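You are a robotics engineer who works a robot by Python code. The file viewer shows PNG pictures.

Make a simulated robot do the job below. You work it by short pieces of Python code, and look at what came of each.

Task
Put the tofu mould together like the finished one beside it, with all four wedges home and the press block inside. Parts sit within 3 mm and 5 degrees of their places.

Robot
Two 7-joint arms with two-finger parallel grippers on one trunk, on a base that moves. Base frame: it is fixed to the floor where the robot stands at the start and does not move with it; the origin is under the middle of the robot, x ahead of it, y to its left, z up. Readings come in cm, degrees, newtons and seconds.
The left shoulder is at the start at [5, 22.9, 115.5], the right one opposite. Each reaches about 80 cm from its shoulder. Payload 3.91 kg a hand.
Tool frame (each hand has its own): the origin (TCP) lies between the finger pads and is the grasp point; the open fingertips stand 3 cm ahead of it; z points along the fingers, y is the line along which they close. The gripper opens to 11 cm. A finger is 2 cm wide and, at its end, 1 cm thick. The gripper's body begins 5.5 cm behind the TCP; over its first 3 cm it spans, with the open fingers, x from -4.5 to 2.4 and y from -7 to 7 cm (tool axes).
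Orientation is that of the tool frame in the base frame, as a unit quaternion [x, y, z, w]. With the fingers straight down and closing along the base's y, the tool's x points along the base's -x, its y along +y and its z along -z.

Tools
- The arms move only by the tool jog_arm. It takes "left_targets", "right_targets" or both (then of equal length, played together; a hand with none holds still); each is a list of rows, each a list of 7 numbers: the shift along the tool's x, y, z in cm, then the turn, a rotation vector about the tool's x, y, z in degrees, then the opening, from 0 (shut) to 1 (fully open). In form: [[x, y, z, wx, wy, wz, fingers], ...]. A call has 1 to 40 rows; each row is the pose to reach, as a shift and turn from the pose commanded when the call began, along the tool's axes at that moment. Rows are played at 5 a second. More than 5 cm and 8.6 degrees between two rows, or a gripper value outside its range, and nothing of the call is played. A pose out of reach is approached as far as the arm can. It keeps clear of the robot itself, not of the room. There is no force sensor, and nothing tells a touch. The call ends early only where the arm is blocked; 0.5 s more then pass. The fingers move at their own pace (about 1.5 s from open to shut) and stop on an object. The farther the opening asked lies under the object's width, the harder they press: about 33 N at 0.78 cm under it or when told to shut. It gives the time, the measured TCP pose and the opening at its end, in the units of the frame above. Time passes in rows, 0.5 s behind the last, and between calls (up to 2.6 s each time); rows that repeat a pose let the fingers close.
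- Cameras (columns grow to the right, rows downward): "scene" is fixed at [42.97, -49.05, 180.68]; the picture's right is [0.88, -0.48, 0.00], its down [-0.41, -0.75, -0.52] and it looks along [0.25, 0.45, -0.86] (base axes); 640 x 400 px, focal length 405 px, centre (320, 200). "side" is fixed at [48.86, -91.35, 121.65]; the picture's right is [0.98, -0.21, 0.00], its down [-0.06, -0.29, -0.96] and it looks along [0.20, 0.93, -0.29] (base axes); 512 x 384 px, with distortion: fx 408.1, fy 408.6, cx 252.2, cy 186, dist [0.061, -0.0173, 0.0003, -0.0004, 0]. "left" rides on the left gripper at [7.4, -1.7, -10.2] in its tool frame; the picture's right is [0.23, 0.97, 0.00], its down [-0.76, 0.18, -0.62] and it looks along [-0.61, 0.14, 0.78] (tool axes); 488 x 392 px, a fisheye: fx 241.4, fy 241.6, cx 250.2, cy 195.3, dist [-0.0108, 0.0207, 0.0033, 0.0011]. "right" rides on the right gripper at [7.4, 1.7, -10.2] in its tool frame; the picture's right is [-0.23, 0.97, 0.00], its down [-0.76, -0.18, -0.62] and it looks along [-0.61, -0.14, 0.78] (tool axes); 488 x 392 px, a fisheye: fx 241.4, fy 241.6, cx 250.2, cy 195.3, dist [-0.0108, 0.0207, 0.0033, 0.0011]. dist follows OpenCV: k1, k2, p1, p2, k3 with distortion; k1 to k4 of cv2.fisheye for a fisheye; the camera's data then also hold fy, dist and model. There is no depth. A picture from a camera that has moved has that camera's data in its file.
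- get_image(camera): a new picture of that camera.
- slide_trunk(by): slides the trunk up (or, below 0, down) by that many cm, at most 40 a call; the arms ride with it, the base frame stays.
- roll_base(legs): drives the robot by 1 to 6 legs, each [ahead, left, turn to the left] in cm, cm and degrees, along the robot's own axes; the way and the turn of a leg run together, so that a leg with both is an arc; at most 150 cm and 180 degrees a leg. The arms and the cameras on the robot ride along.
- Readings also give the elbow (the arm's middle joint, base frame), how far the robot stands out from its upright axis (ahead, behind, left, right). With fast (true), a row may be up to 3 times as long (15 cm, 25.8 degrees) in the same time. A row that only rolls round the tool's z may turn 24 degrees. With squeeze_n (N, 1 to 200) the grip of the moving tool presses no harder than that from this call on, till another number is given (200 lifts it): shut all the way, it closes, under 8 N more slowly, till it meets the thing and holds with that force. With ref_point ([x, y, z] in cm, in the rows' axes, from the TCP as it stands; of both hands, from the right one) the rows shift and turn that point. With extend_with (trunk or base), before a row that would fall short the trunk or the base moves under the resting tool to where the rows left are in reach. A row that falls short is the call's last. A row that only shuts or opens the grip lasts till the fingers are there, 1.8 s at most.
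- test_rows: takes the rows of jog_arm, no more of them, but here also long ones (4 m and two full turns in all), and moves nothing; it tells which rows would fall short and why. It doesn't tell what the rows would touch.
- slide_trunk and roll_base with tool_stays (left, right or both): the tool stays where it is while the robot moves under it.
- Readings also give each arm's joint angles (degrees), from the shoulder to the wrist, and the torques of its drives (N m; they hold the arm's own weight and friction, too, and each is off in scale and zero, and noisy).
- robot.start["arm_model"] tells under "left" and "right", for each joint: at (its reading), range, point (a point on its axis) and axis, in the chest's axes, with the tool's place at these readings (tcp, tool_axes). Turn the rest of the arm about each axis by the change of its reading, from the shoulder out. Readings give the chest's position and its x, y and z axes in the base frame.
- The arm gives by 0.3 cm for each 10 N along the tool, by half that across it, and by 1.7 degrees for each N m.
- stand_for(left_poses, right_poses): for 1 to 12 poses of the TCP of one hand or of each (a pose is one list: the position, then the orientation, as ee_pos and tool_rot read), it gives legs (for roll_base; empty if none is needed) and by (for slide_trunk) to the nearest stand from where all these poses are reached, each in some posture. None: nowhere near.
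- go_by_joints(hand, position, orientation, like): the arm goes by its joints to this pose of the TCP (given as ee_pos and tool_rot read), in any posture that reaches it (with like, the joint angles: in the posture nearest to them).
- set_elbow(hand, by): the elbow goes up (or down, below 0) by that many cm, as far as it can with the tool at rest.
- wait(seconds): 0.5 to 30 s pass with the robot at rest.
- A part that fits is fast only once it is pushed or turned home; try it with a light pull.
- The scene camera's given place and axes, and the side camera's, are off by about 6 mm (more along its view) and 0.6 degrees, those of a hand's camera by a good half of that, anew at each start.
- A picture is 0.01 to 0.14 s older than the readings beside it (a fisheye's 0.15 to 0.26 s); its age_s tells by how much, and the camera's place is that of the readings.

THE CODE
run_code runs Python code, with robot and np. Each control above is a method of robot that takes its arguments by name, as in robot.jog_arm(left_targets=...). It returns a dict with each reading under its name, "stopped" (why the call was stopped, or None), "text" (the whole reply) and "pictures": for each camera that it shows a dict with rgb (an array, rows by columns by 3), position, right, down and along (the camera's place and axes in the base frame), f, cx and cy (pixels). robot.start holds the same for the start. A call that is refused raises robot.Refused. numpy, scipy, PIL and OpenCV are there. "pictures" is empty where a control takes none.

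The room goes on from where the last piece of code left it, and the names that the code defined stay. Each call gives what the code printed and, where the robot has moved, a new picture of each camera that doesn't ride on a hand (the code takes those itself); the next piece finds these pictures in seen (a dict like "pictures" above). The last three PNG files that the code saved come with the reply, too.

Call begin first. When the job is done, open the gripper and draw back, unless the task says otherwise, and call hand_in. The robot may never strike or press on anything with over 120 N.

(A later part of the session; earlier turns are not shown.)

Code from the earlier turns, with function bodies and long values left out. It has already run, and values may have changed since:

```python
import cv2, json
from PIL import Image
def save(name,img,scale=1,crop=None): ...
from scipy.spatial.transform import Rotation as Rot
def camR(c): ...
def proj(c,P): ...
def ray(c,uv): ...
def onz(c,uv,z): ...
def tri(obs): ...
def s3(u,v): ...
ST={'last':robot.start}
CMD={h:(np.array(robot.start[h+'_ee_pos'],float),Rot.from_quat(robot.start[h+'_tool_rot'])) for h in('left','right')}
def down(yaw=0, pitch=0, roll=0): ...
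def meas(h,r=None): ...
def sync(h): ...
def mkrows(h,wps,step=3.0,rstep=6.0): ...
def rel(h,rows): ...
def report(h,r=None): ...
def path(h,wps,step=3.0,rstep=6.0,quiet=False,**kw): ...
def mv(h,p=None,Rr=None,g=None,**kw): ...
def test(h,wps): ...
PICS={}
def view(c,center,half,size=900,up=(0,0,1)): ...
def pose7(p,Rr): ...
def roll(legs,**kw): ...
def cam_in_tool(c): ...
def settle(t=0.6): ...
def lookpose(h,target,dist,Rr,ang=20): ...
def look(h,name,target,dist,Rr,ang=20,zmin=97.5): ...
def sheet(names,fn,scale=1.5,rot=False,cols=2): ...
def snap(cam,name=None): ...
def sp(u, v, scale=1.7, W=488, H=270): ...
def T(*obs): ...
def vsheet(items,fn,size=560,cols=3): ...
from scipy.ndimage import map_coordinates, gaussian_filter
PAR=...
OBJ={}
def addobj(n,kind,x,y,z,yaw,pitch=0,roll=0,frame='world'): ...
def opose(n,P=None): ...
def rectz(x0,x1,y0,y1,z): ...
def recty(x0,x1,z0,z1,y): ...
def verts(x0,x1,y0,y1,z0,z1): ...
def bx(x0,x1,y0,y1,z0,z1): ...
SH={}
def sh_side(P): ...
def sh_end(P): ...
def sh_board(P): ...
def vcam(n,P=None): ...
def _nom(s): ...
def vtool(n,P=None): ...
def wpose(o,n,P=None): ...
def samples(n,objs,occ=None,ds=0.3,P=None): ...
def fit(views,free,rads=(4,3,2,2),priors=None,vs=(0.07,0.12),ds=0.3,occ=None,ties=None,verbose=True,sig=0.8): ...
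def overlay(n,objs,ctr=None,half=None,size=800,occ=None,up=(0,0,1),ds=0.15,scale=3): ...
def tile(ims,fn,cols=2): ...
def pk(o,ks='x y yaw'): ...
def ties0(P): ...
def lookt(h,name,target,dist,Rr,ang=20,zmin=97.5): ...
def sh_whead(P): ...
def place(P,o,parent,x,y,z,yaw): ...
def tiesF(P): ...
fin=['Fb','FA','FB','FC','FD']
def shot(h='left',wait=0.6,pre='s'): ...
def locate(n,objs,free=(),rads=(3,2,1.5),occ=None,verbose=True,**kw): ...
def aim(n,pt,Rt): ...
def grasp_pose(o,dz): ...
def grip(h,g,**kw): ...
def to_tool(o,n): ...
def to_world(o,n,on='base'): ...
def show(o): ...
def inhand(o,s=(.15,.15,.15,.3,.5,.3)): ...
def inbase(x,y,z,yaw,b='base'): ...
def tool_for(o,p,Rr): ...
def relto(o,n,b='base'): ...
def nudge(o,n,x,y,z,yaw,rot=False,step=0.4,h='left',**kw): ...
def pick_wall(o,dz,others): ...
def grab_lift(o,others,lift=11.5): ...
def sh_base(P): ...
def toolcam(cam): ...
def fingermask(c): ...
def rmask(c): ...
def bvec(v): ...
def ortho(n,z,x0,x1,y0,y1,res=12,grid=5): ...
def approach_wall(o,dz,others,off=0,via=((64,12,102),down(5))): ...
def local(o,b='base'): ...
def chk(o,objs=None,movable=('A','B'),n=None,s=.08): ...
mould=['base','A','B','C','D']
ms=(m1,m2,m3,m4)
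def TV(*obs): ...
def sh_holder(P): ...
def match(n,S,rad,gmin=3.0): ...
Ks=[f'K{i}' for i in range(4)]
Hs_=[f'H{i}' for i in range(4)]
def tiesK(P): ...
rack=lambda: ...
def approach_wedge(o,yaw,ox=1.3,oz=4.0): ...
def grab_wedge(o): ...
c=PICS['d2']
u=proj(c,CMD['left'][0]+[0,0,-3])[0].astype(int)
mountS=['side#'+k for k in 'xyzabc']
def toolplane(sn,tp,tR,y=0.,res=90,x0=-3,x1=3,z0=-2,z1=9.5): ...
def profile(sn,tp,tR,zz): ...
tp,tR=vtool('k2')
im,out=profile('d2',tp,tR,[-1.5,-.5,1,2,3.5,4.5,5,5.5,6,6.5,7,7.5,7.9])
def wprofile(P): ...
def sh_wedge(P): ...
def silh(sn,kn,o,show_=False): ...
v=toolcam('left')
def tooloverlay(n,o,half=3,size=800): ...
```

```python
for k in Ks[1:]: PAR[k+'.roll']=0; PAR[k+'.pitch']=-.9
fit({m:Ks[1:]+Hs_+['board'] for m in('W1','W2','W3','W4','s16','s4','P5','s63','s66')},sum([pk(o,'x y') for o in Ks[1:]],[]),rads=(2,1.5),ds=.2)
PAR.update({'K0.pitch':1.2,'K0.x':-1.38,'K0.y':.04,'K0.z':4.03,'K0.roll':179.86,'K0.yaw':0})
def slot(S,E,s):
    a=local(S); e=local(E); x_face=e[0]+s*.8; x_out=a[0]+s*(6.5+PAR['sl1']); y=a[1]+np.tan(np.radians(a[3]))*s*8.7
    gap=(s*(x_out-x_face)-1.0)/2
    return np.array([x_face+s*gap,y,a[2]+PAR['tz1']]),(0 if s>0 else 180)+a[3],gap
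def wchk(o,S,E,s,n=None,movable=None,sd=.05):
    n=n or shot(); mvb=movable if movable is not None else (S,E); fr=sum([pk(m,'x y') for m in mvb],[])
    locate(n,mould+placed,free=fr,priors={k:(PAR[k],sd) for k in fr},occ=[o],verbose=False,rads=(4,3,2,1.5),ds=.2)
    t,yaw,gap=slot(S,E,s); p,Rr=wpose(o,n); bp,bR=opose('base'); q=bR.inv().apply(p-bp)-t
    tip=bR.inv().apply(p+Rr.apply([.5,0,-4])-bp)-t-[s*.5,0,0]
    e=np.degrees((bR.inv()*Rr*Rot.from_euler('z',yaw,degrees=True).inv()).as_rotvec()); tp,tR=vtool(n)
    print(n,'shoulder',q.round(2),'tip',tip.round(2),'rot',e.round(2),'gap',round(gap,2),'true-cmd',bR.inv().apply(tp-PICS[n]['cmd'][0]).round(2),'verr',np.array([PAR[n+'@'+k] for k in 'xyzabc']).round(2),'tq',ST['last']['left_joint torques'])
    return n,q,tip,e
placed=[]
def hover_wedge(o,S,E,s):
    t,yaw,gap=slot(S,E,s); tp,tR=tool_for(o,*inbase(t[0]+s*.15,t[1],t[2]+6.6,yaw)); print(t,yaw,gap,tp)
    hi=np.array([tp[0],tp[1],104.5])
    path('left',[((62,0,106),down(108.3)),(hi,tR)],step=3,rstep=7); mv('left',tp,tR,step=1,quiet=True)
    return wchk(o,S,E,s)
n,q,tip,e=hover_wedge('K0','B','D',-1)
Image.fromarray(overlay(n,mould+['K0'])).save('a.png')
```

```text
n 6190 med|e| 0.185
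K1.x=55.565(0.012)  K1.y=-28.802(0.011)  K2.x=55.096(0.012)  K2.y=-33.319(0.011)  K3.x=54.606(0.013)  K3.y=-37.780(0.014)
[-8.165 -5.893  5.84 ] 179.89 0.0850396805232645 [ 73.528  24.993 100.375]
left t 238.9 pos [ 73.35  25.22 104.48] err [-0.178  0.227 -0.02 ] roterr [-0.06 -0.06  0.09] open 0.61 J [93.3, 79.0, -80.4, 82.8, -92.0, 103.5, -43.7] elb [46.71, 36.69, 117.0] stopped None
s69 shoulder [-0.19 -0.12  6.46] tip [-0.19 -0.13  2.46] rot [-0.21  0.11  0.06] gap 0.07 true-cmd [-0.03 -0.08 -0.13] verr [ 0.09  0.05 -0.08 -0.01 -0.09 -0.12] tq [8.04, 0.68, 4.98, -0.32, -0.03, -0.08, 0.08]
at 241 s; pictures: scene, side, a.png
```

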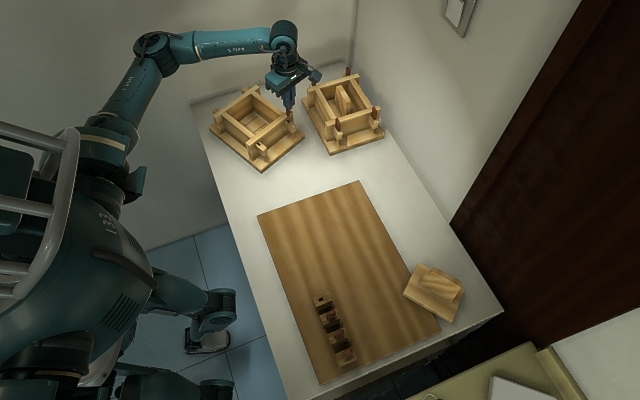

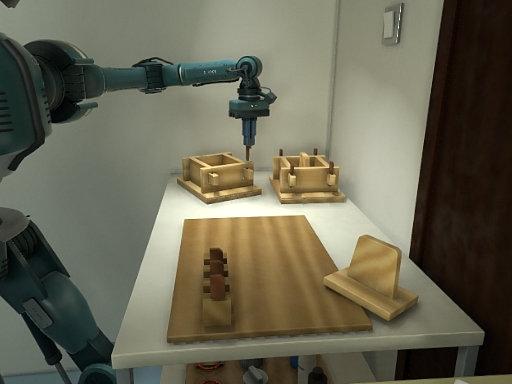

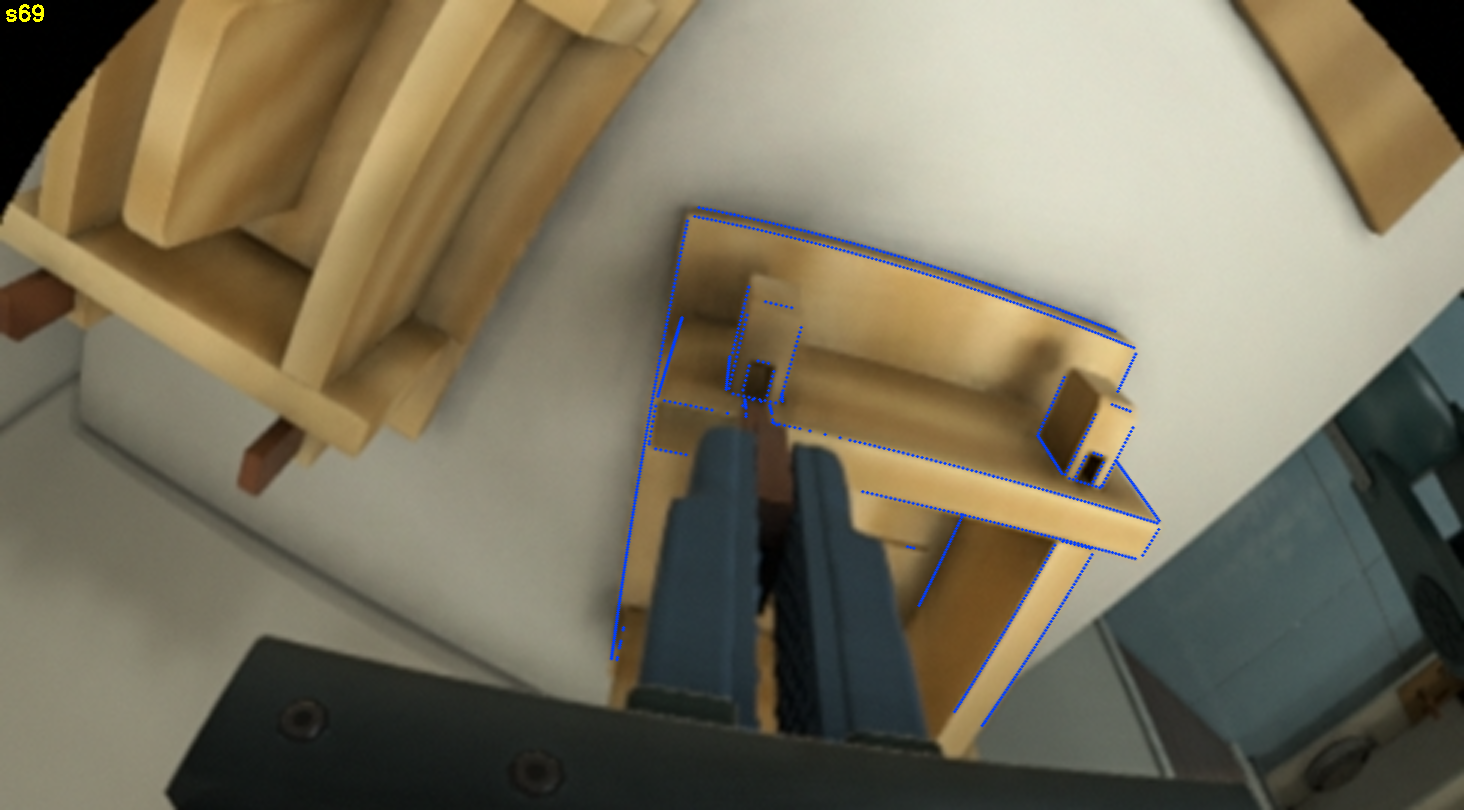

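```python
def wmove(d,step=.3,rot=None):
    Rc=CMD['left'][1]; p=CMD['left'][0]+bvec(d)
    if rot is not None:
        dR=Rot.from_rotvec(np.radians(bvec(rot))); piv=Rc.apply([0,0,6]); Rc=dR*Rc; p=p+piv-dR.apply(piv)
    return mv('left',p,Rc,step=step,quiet=True)
def zoom(n,o,half=2.5,size=560,dots=True):
    p,Rr=wpose(o,n); tp,tR=vtool(n); ctr=p+Rr.apply([.5,0,-3])
    return overlay(n,mould+placed+[o] if dots else [],ctr,half,size,up=tR.apply([0,0,-1]),ds=.2)
wmove([-tip[0]*.7,-tip[1]*.8,0.35-tip[2]],step=.5,rot=-e)
n,q,tip,e=wchk('K0','B','D',-1)
tile([zoom(n,'K0',size=750),zoom(n,'K0',size=750,dots=False)],'a.png')
```

```text
s70 shoulder [0.09 0.09 4.34] tip [0.11 0.1  0.33] rot [ 0.13 -0.28  0.04] gap 0.1 true-cmd [ 0.11  0.03 -0.15] verr [-0.02  0.08 -0.02  0.09  0.03 -0.03] tq [8.5, 1.05, 5.13, -0.34, 0.0, -0.02, -0.01]
at 243 s; pictures: scene, side, a.png
```

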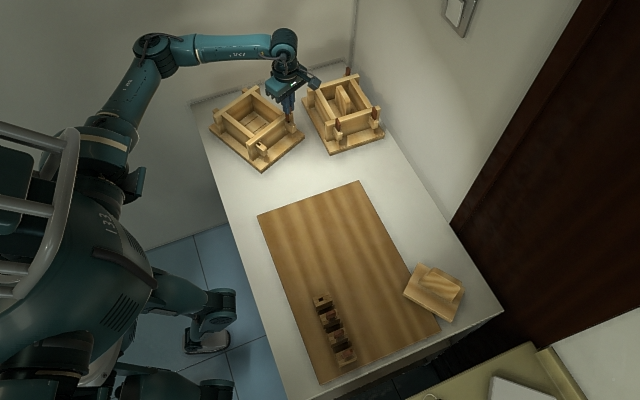

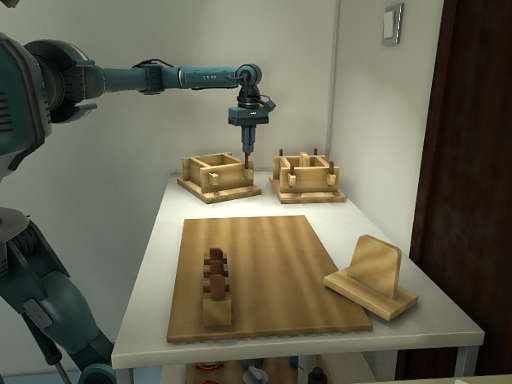

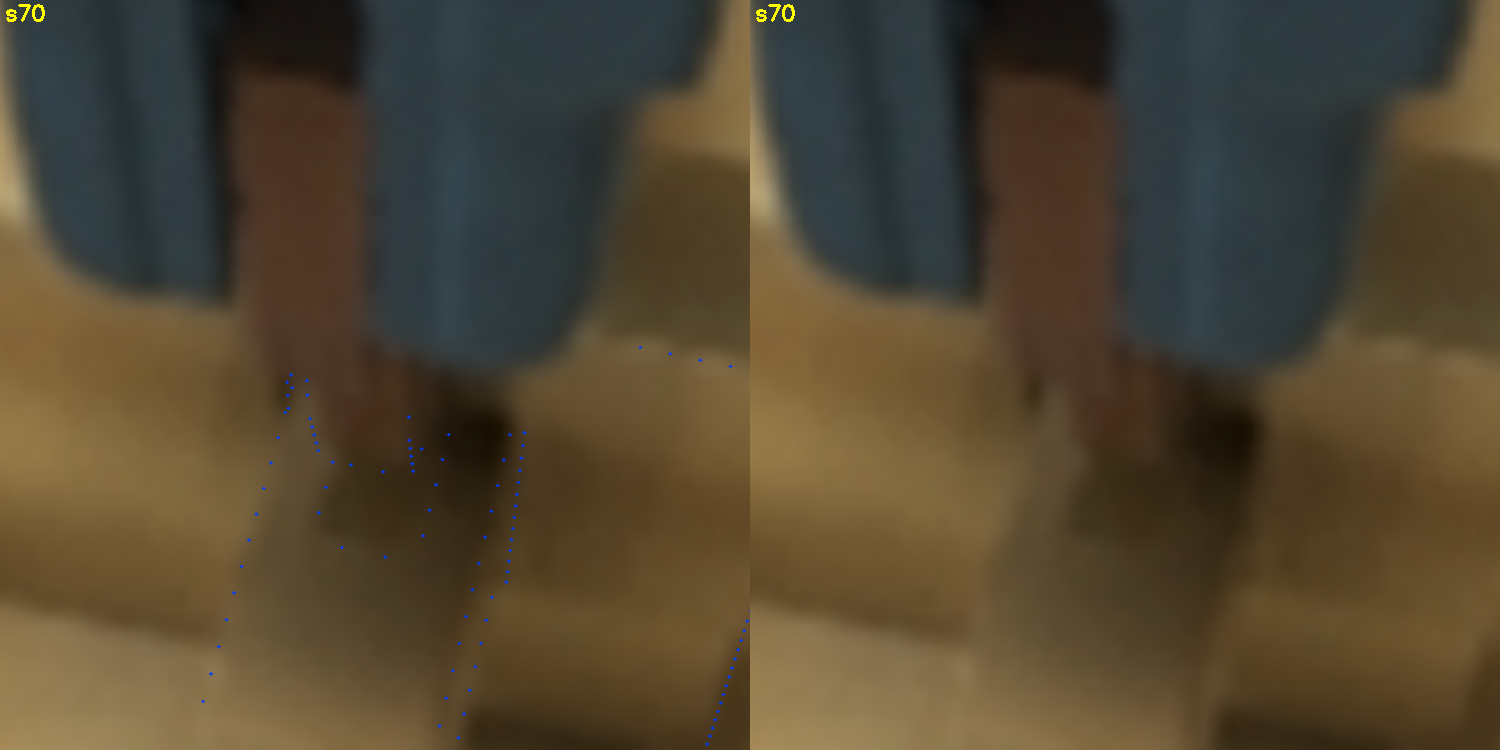

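```python
fit({m:mould for m in ms+('s69',)},sum([pk(o,'x y yaw') for o in 'ABCD'],[]),rads=(2,1.5),ds=.2,occ=lambda m:['K0'] if m=='s69' else [],verbose=False); [print(o,local(o)) for o in 'ABCD']
n,q,tip,e=wchk('K0','B','D',-1,n=n,movable=())
wmove([-tip[0]*.6,(0.02-tip[1])*.5,-.15]); n,q,tip,e=wchk('K0','B','D',-1,movable=())
if abs(tip[1]-.02)<.08 and abs(tip[0])<.15:
    wmove([0,0,-.2-tip[2]],step=.15); n,q,tip,e=wchk('K0','B','D',-1,movable=())
tile([zoom(n,'K0',size=750),zoom(n,'K0',size=750,dots=False)],'a.png')
```

```text
A [ 0.08  5.76 -0.65 -0.07  0.    0.  ]
B [ 0.02 -5.91 -0.66 -0.14  0.    0.  ]
C [  7.38  -0.13  -0.07 -90.15   0.     0.  ]
D [ -7.28  -0.04  -0.11 -89.92   0.     0.  ]
s70 shoulder [0.1  0.13 4.32] tip [0.13 0.14 0.32] rot [ 0.12 -0.34  0.1 ] gap 0.1 true-cmd [ 0.1   0.04 -0.17] verr [-0.02  0.05 -0.04  0.15  0.04  0.  ] tq [8.5, 1.05, 5.13, -0.34, 0.0, -0.02, -0.01]
s71 shoulder [-0.01  0.03  4.2 ] tip [0.01 0.03 0.2 ] rot [ 0.02 -0.27  0.14] gap 0.1 true-cmd [ 0.06  0.   -0.14] verr [ 0.04 -0.08 -0.18 -0.01 -0.06 -0.04] tq [8.03, 1.11, 5.12, -0.39, 0.0, -0.03, 0.07]
s72 shoulder [-0.02  0.04  3.79] tip [ 0.    0.04 -0.21] rot [-0.01 -0.35  0.08] gap 0.1 true-cmd [ 0.05  0.02 -0.16] verr [ 0.07  0.02 -0.04  0.07 -0.05 -0.07] tq [8.22, 1.41, 5.07, -0.16, 0.02, -0.11, 0.07]
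at 245 s; pictures: scene, side, a.png
```

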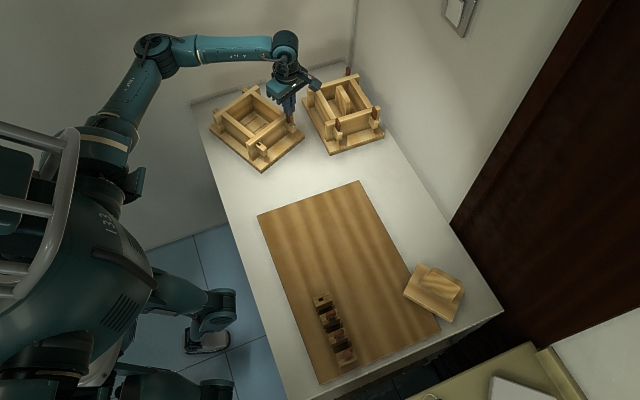

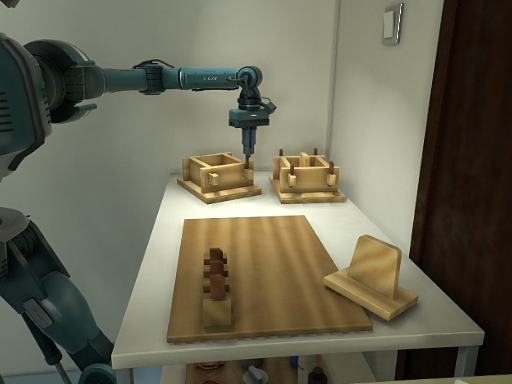

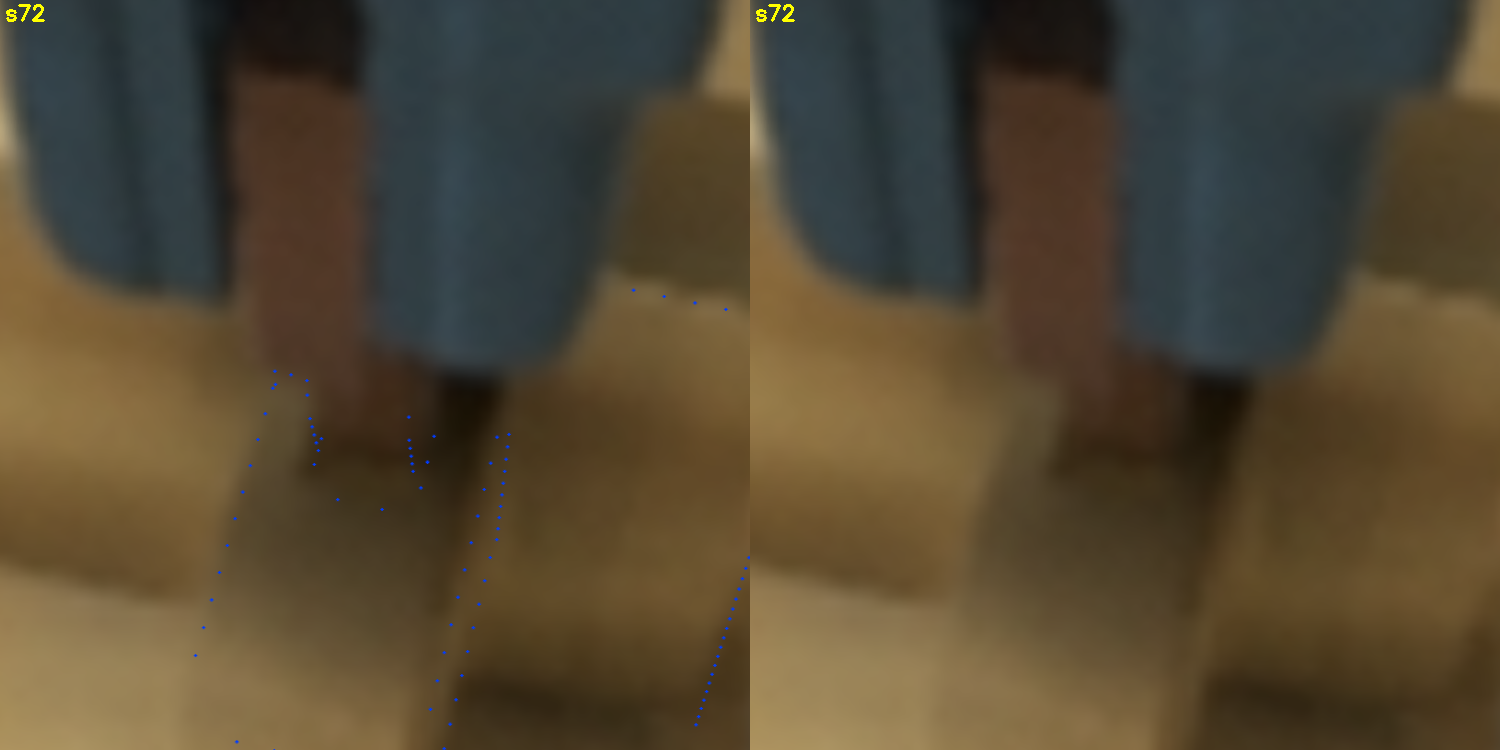

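```python
def zerr(n): return vtool(n)[0][2]-PICS[n]['cmd'][0][2]
z0=zerr(n)
for dz in(.4,.6,.8,.8,.7):
    wmove([0,0.01,-dz],step=.2); n,q,tip,e=wchk('K0','B','D',-1,movable=())
    if zerr(n)-z0>.17: print('resists'); break
tile([zoom(n,'K0',size=750),zoom(n,'K0',size=750,dots=False)],'a.png')
Image.fromarray(overlay(n,mould+['K0'])).save('b.png')
```

```text
s73 shoulder [-0.06 -0.01  3.39] tip [-0.04 -0.01 -0.62] rot [ 0.11 -0.34  0.09] gap 0.1 true-cmd [ 0.01 -0.05 -0.16] verr [ 0.01 -0.02 -0.05  0.04 -0.02 -0.  ] tq [8.12, 1.54, 5.0, -0.32, -0.04, -0.11, 0.01]
s74 shoulder [-0.04  0.01  2.73] tip [-0.01  0.02 -1.28] rot [ 0.08 -0.35  0.09] gap 0.1 true-cmd [ 0.03 -0.04 -0.22] verr [ 0.03  0.09 -0.12  0.13 -0.05 -0.05] tq [8.02, 1.35, 5.13, 0.14, 0.03, -0.03, 0.04]
s75 shoulder [-0.04  0.    1.98] tip [-0.02  0.01 -2.02] rot [ 0.07 -0.39  0.06] gap 0.1 true-cmd [ 0.02 -0.05 -0.17] verr [-0.03  0.05 -0.09  0.06 -0.    0.01] tq [8.25, 1.59, 4.88, -0.3, -0.01, -0.07, -0.03]
s76 shoulder [-0.07  0.08  1.18] tip [-0.04  0.09 -2.83] rot [ 0.13 -0.37  0.11] gap 0.1 true-cmd [ 0.    0.01 -0.17] verr [ 0.01  0.05 -0.15  0.07 -0.04 -0.02] tq [8.08, 1.83, 5.02, 0.13, -0.01, -0.09, 0.02]
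s77 shoulder [-0.07  0.07  0.52] tip [-0.04  0.08 -3.48] rot [ 0.1  -0.33  0.07] gap 0.1 true-cmd [ 0.   -0.01 -0.12] verr [ 0.06  0.07 -0.05  0.09 -0.08 -0.06] tq [7.92, 1.94, 5.03, -0.16, 0.03, -0.09, 0.07]
at 254 s; pictures: scene, side, a.png, b.png
```

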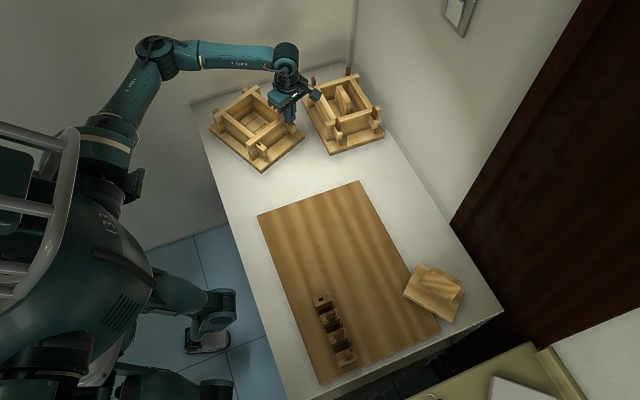

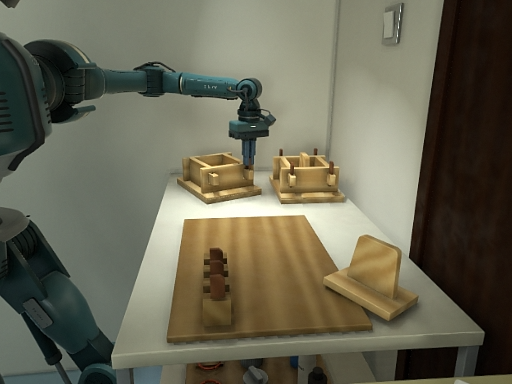

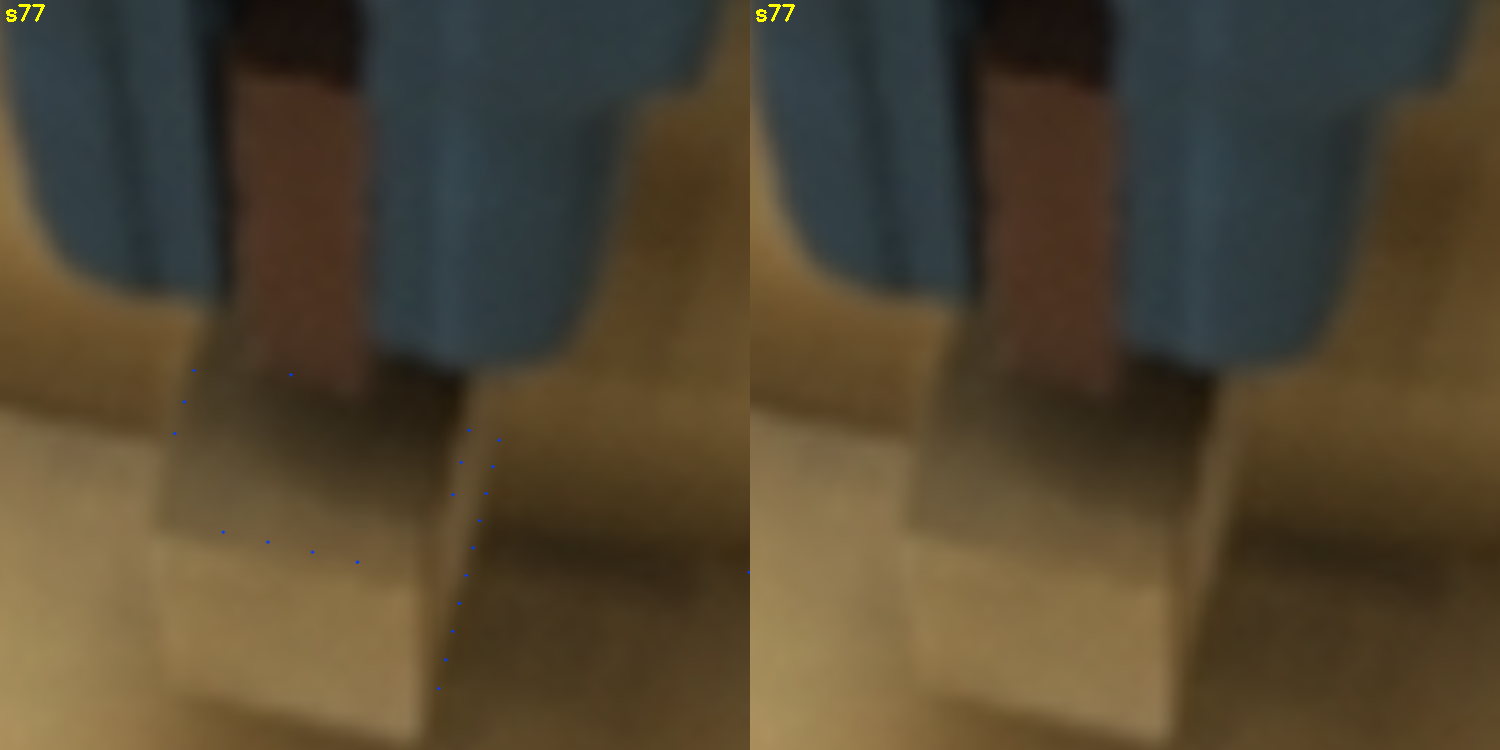

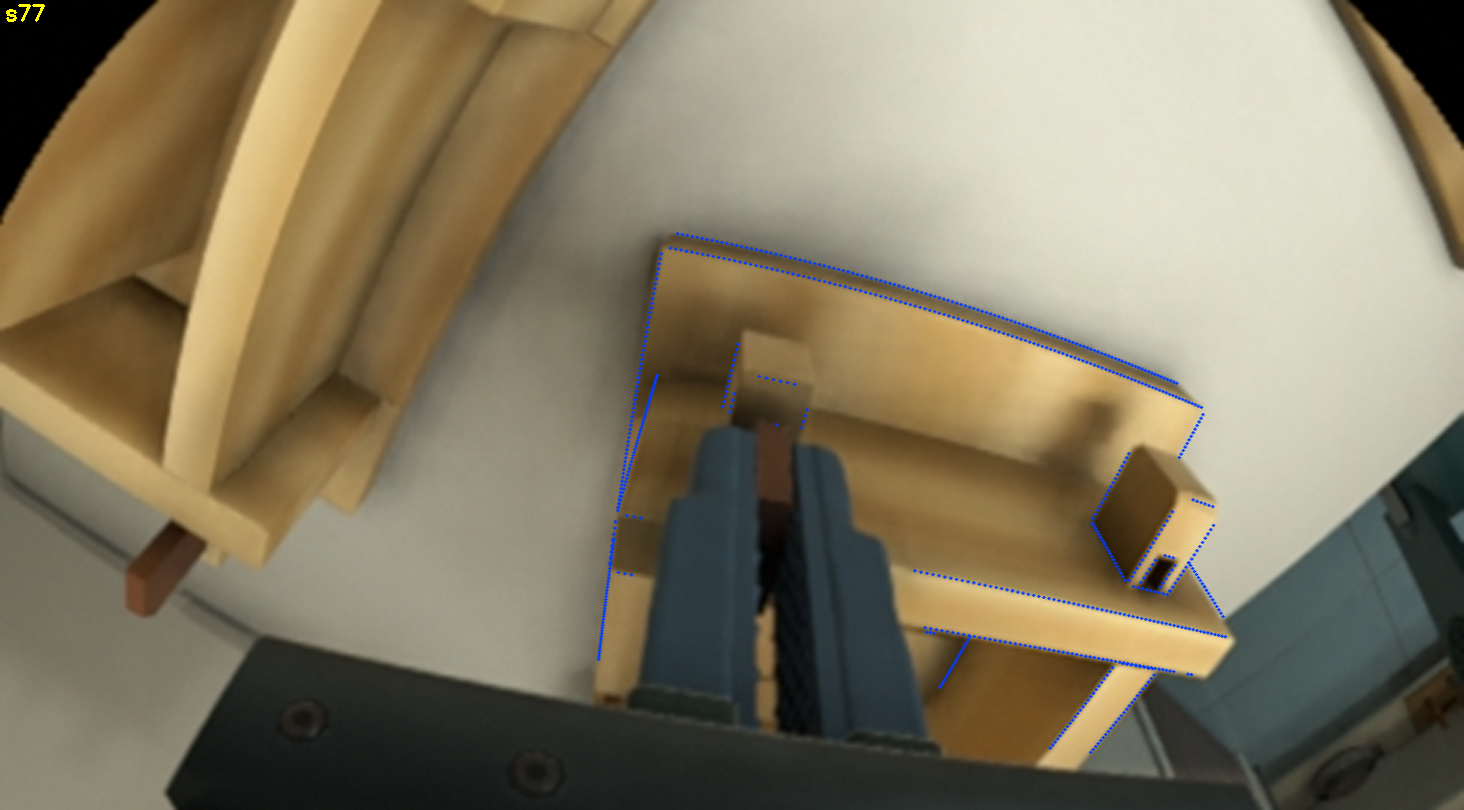

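```python
for dz in(.25,.2,.2,.2):
    wmove([0,0,-dz],step=.12); n,q,tip,e=wchk('K0','B','D',-1,movable=())
    if zerr(n)-z0>.4: print('resists'); break
tile([zoom(n,'K0',size=750),zoom(n,'K0',size=750,dots=False)],'a.png')
```

```text
s78 shoulder [-0.05  0.05  0.25] tip [-0.03  0.06 -3.75] rot [ 0.09 -0.32  0.09] gap 0.1 true-cmd [ 0.02 -0.03 -0.14] verr [-0.04  0.   -0.15  0.04 -0.02  0.05] tq [8.25, 1.83, 5.09, -0.04, 0.0, -0.05, 0.06]
s79 shoulder [-0.05  0.05  0.1 ] tip [-0.03  0.06 -3.9 ] rot [ 0.09 -0.29  0.11] gap 0.1 true-cmd [ 0.02 -0.03 -0.09] verr [-0.04  0.02 -0.11  0.05 -0.    0.  ] tq [7.68, 1.77, 5.05, -0.49, 0.03, -0.07, 0.02]
s80 shoulder [-0.08  0.04  0.01] tip [-0.05  0.05 -3.99] rot [ 0.09 -0.34  0.07] gap 0.1 true-cmd [-0.01 -0.04  0.02] verr [-0.04  0.16 -0.05  0.08 -0.01 -0.05] tq [7.25, 2.22, 4.43, -0.13, -0.01, -0.02, 0.03]
s81 shoulder [-0.11  0.04  0.  ] tip [-0.09  0.04 -4.  ] rot [ 0.02 -0.25  0.06] gap 0.1 true-cmd [-0.03 -0.04  0.21] verr [-0.04  0.19 -0.02 -0.03 -0.03 -0.08] tq [5.67, 1.47, 3.28, -0.31, 0.03, -0.16, 0.01]
at 259 s; pictures: scene, side, a.png
```

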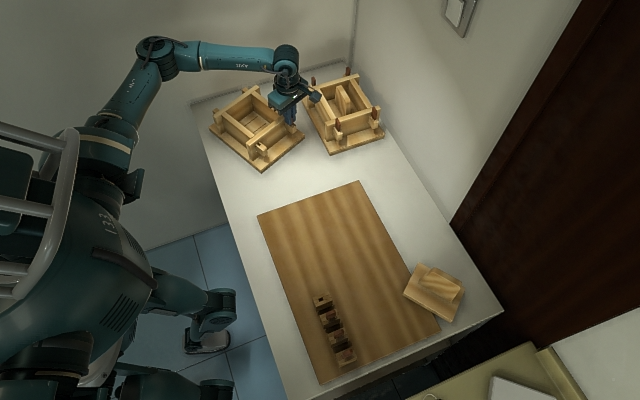

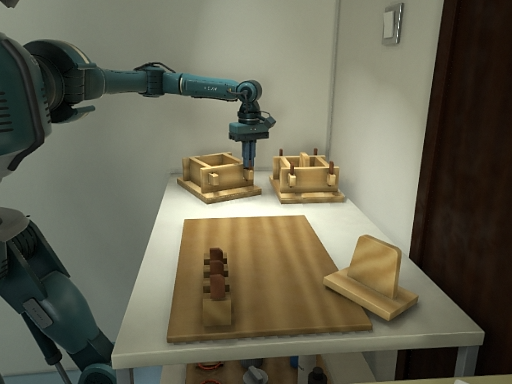

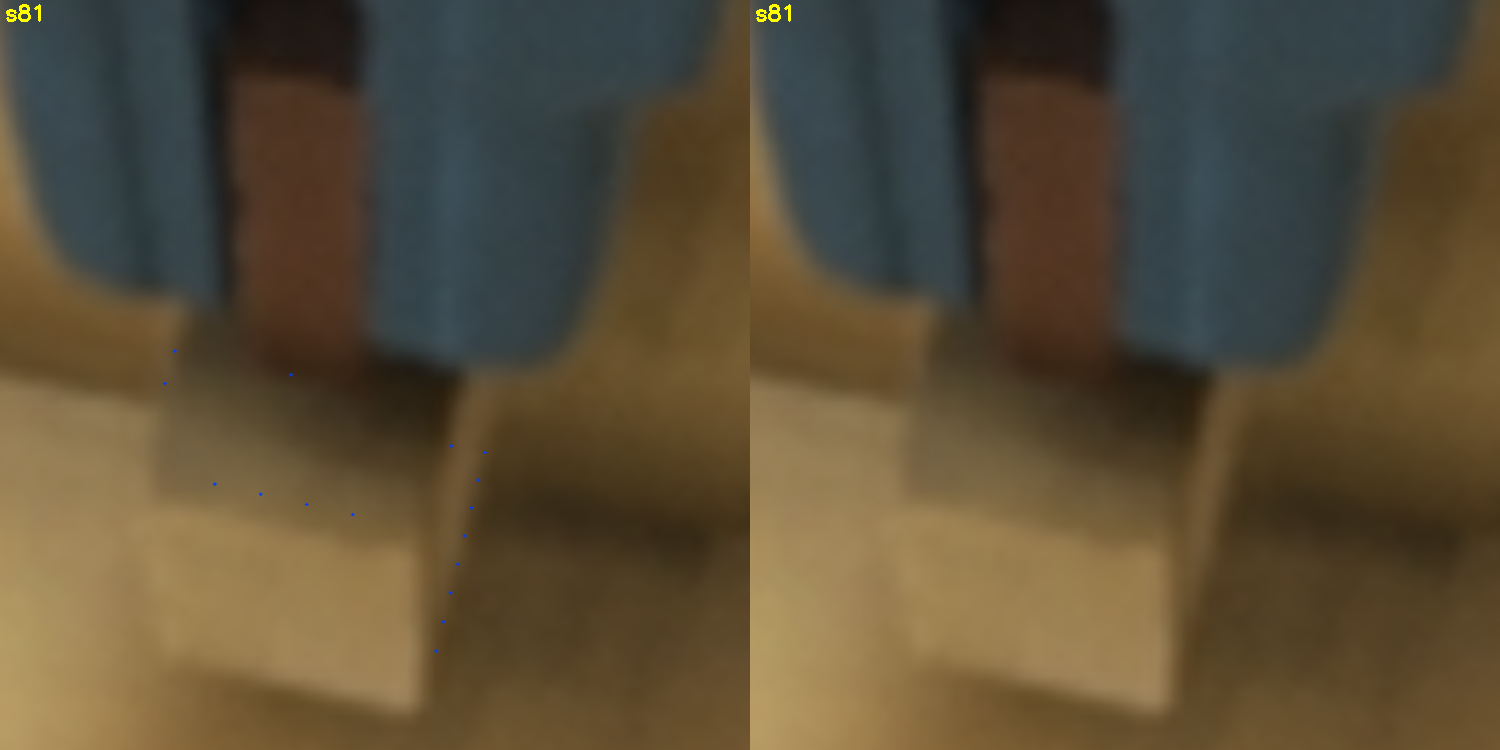

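```python
c=snap('side','d3'); sc=snap('scene','e3')
a=cv2.resize(PICS['d2']['rgb'][135:215,170:280],None,fx=7.5,fy=7.5,interpolation=cv2.INTER_CUBIC); b=cv2.resize(c['rgb'][135:215,170:280],None,fx=7.5,fy=7.5,interpolation=cv2.INTER_CUBIC)
tile([a,b],'a.png')
tile([overlay(m,mould,inbase(-8,-2,4,0)[0],9,(800,600),up=(0,0,1),occ=['K0'],ds=.25) for m in('s77','s78','s79','s81')],'b.png')
save('c.png',sc['rgb'],7,(200,75,320,180))
```

```text
at 259 s; pictures: a.png, b.png, c.png
```

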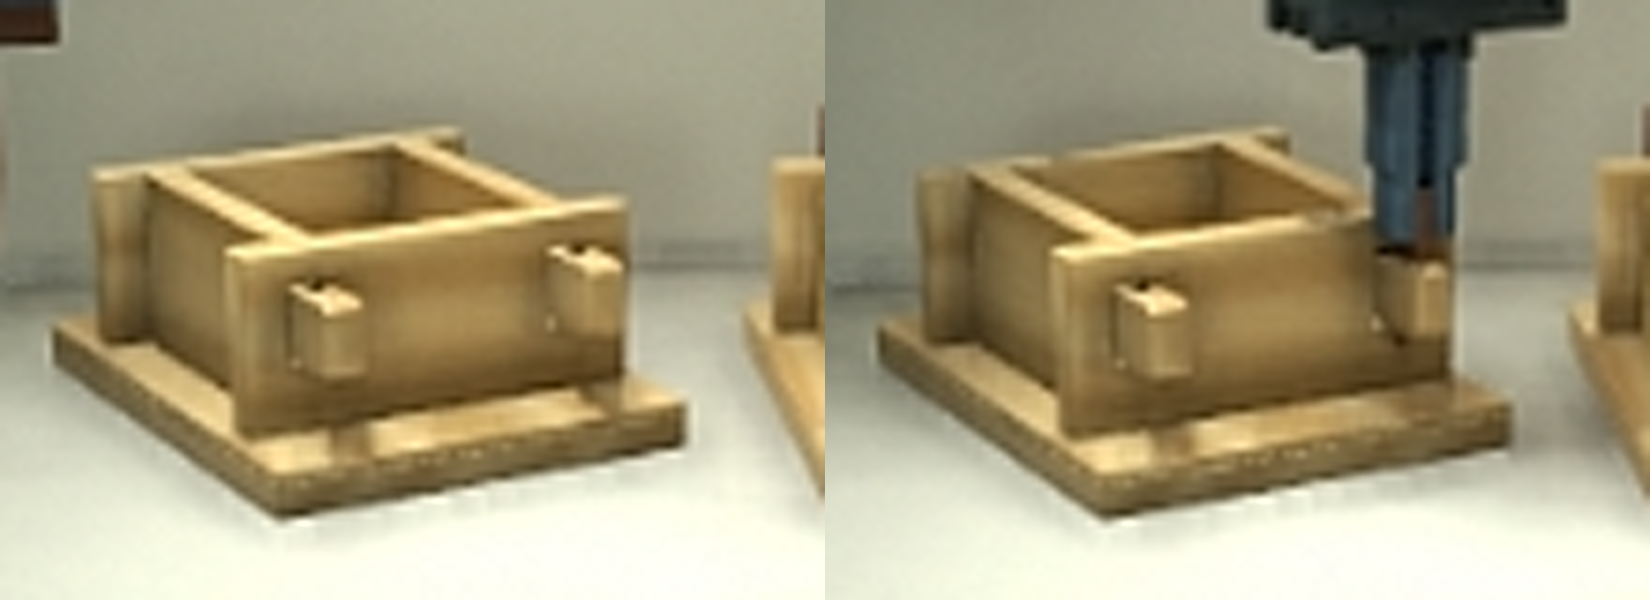

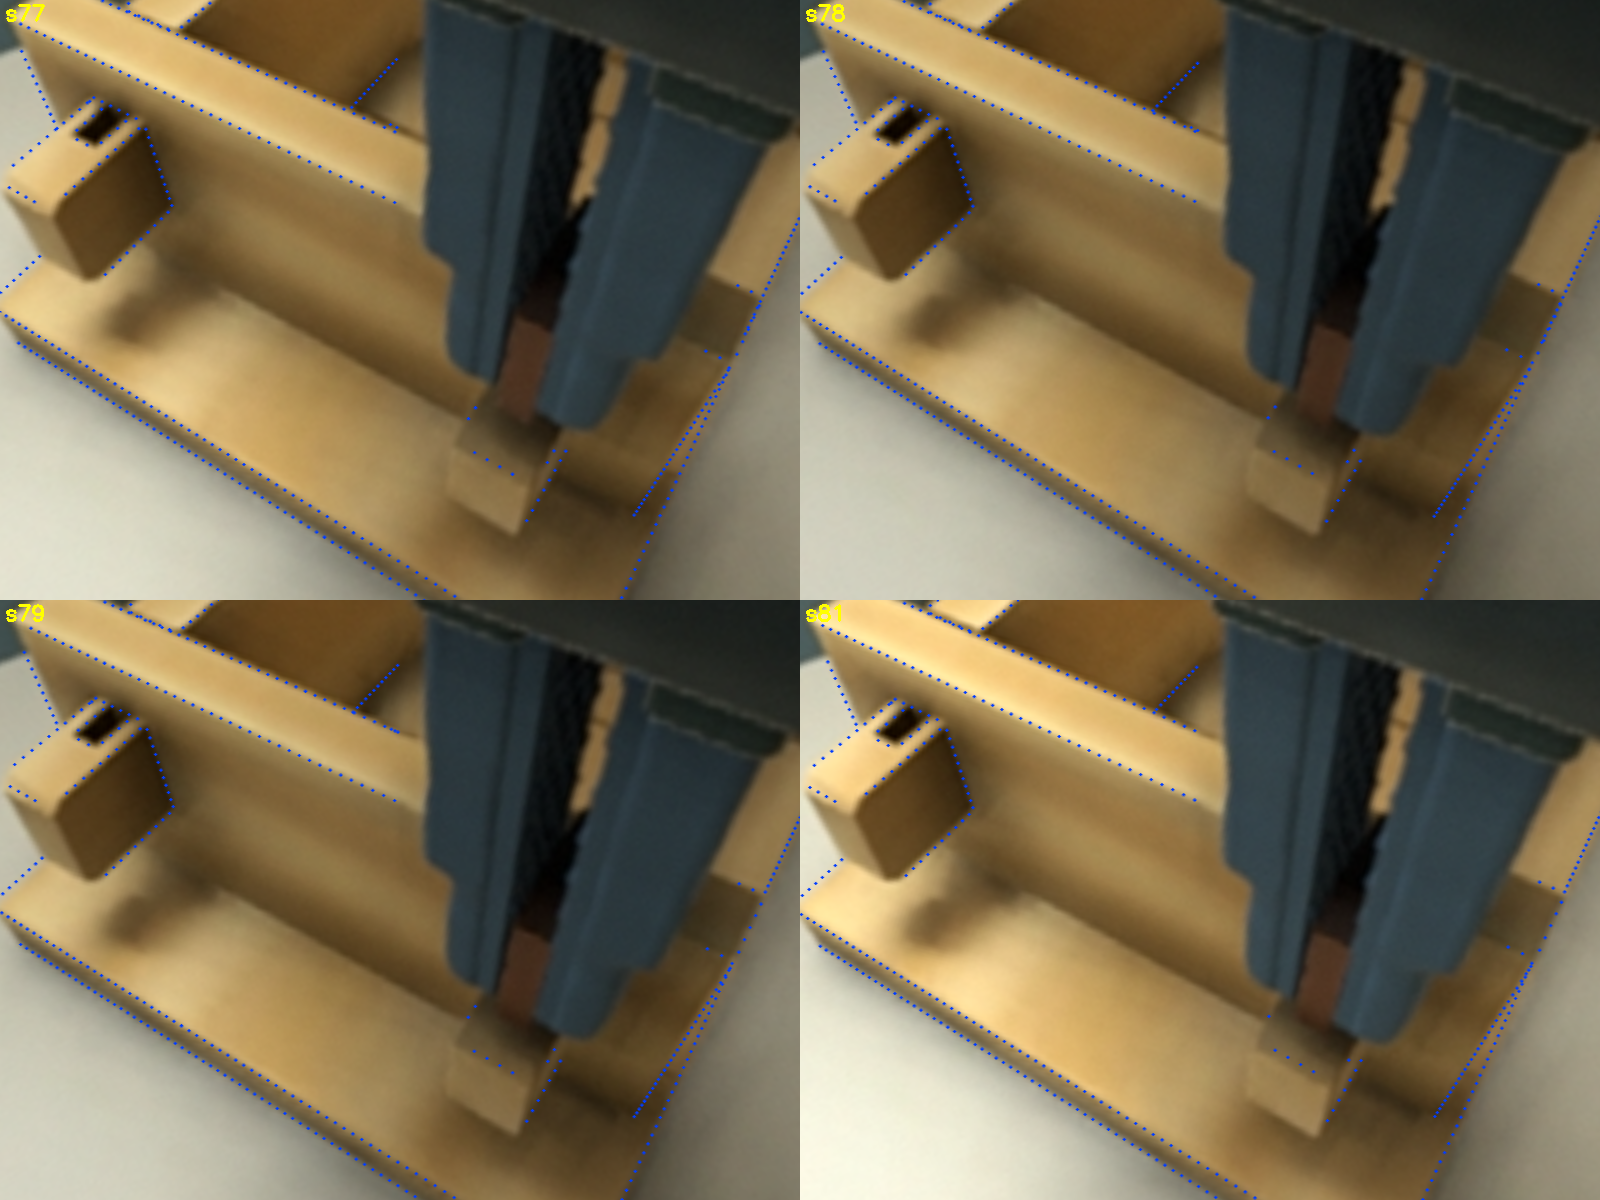

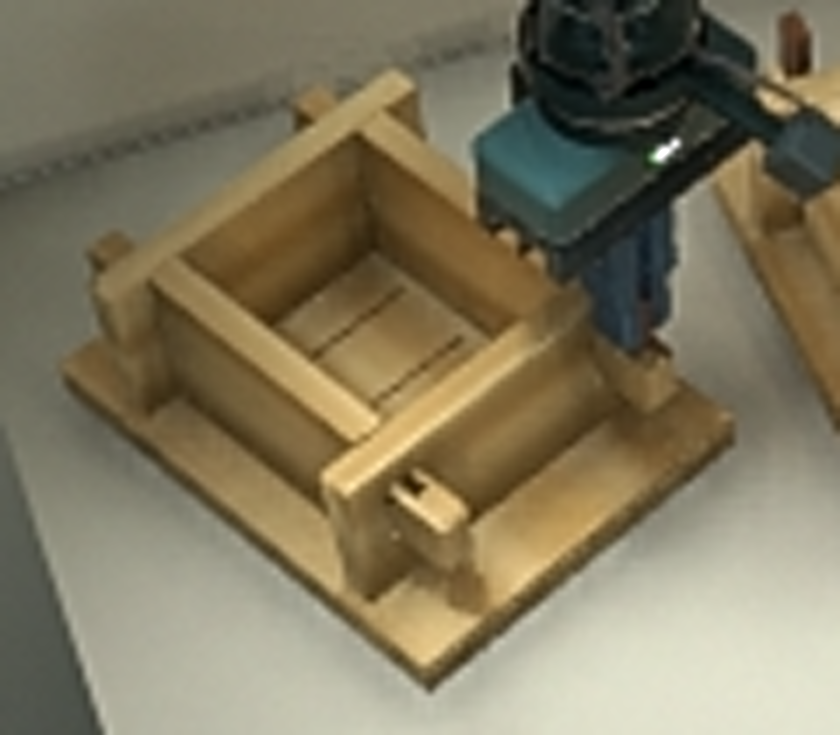

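```python
nb=n
wmove([0,0,.35],step=.12); n,q,tip,e=wchk('K0','B','D',-1,movable=()); na=n
wmove([0,0,.3],step=.12); n,q,tip,e=wchk('K0','B','D',-1,movable=())
snap('side','d4')
def tz(n,half=3.5,size=550):
    tp,tR=vtool(n); v=view(vcam(n),tp+tR.apply([0,0,5]),half,size,tR.apply([0,0,-1]))['rgb'].copy(); cv2.putText(v,n,(5,20),0,0.7,(255,255,0),2); return v
tile([tz(m) for m in(nb,na,n)],'a.png',3)
tile([cv2.resize(PICS[m]['rgb'][135:215,170:280],None,fx=7.5,fy=7.5,interpolation=cv2.INTER_CUBIC) for m in('d3','d4')],'b.png')
```

```text
s82 shoulder [-0.04  0.05 -0.  ] tip [-0.02  0.06 -4.  ] rot [ 0.07 -0.27  0.07] gap 0.1 true-cmd [ 0.03 -0.03 -0.14] verr [ 0.06 -0.03 -0.04  0.   -0.06 -0.02] tq [7.7, 2.41, 4.97, -0.06, -0.05, -0.08, 0.07]
s83 shoulder [-0.02  0.01  0.25] tip [ 0.    0.02 -3.75] rot [ 0.05 -0.35  0.09] gap 0.1 true-cmd [ 0.05 -0.06 -0.19] verr [ 0.03  0.   -0.04 -0.02 -0.05 -0.02] tq [7.79, 1.9, 5.06, -0.22, 0.01, -0.1, 0.02]
at 262 s; pictures: scene, side, a.png, b.png
```

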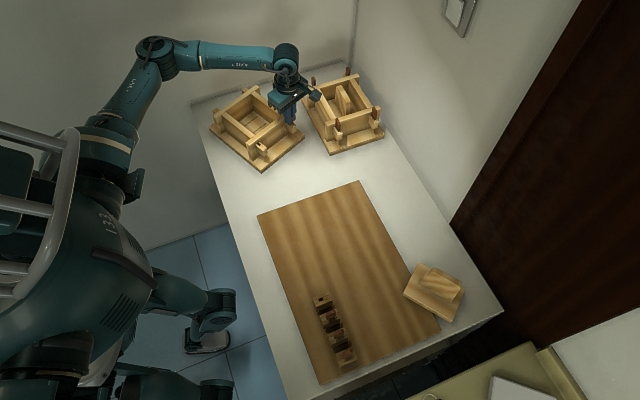

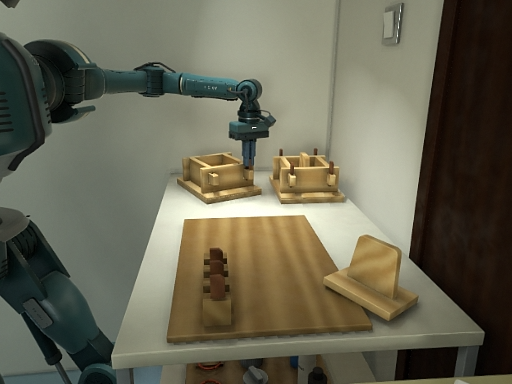

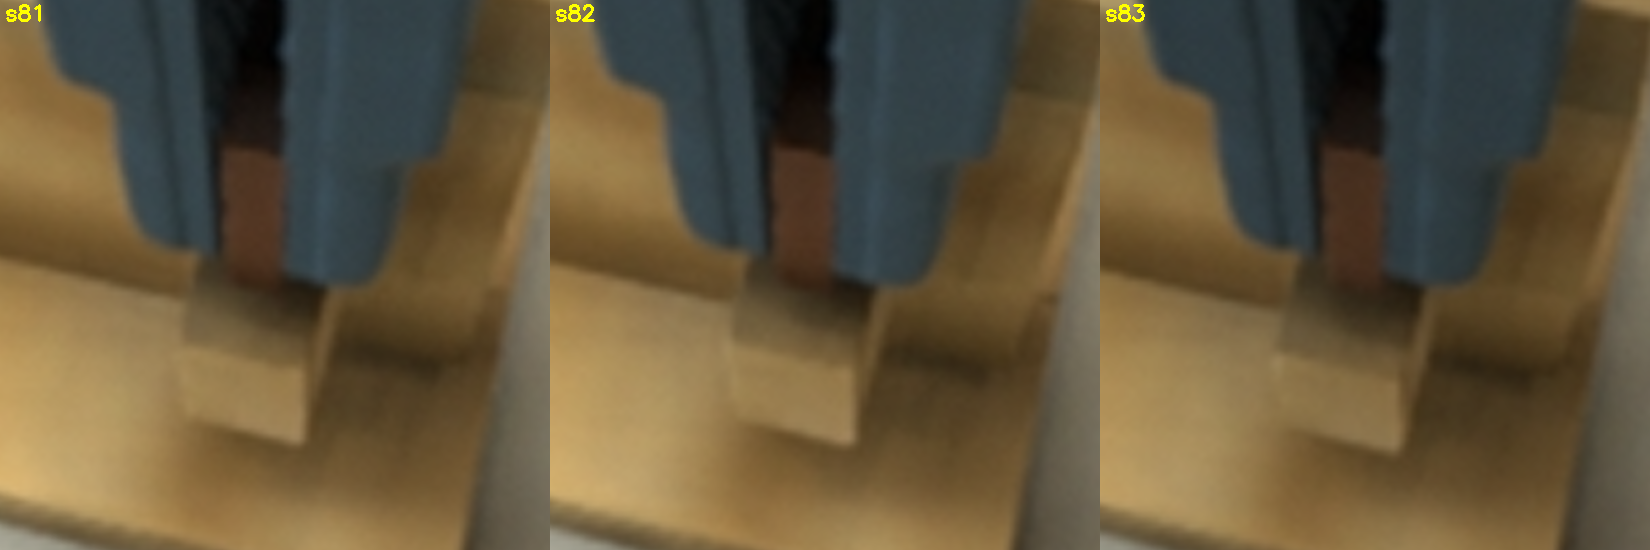

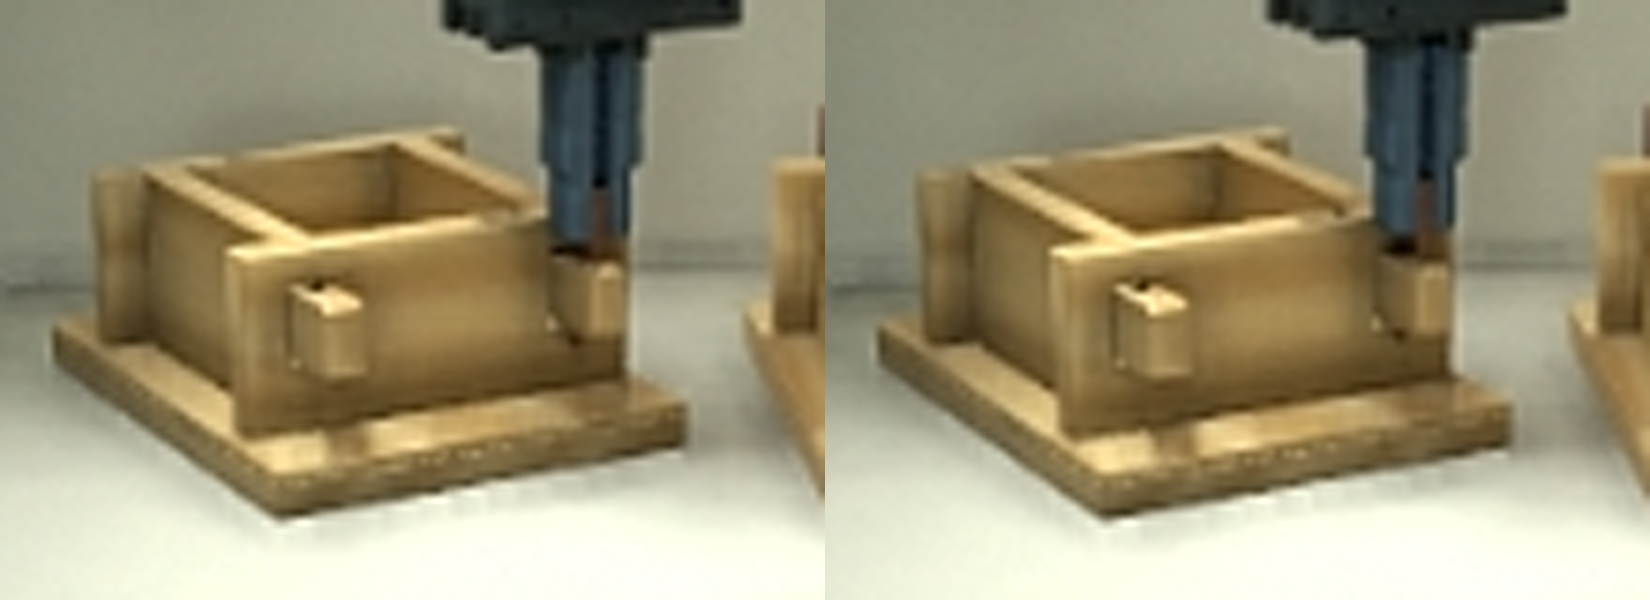

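```python
wmove([0,0,-.6],step=.15); n,q,tip,e=wchk('K0','B','D',-1,movable=())
for i in range(4):
    wmove([0,0,-.13],step=.13); n,q,tip,e=wchk('K0','B','D',-1,movable=())
    if q[2]<-.13: print('gives'); break
snap('side','d5')
tile([tz(m) for m in(nb,n)],'a.png',2)
tile([cv2.resize(PICS[m]['rgb'][135:215,170:280],None,fx=7.5,fy=7.5,interpolation=cv2.INTER_CUBIC) for m in('d3','d5')],'b.png')
```

```text
s84 shoulder [-0.05  0.   -0.01] tip [-0.05  0.   -4.01] rot [-0.03 -0.07  0.06] gap 0.1 true-cmd [ 0.04 -0.06  0.15] verr [ 0.    0.07 -0.03 -0.1  -0.05 -0.02] tq [6.08, 1.84, 3.45, -0.22, -0.03, -0.14, 0.01]
s85 shoulder [-0.07 -0.06 -0.  ] tip [-0.07 -0.06 -4.  ] rot [-0.04  0.07  0.03] gap 0.1 true-cmd [ 0.03 -0.13  0.29] verr [ 0.04  0.08  0.01 -0.16 -0.07 -0.08] tq [5.1, 1.85, 2.62, -0.67, -0.24, -0.08, 0.03]
s86 shoulder [-0.1  -0.08 -0.02] tip [-0.12 -0.08 -4.02] rot [-0.03  0.22 -0.01] gap 0.1 true-cmd [ 0.   -0.15  0.41] verr [-0.    0.04 -0.04 -0.25 -0.09 -0.03] tq [4.51, 2.52, 2.28, -0.81, -0.29, -0.01, 0.01]
s87 shoulder [-0.19 -0.22 -0.04] tip [-0.2  -0.23 -4.04] rot [-0.17  0.19 -0.03] gap 0.1 true-cmd [-0.08 -0.28  0.52] verr [ 0.12  0.01 -0.02 -0.11 -0.16 -0.04] tq [4.04, 2.51, 1.86, -0.82, -0.33, 0.07, -0.02]
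s88 shoulder [-0.26 -0.01  0.14] tip [-0.27 -0.02 -3.85] rot [-0.18  0.13 -0.01] gap 0.1 true-cmd [-0.16 -0.07  0.83] verr [ 0.03  0.01  0.14 -0.11  0.05 -0.04] tq [3.11, 2.14, 1.06, -0.35, -0.2, 0.23, 0.06]
at 268 s; pictures: scene, side, a.png, b.png
```

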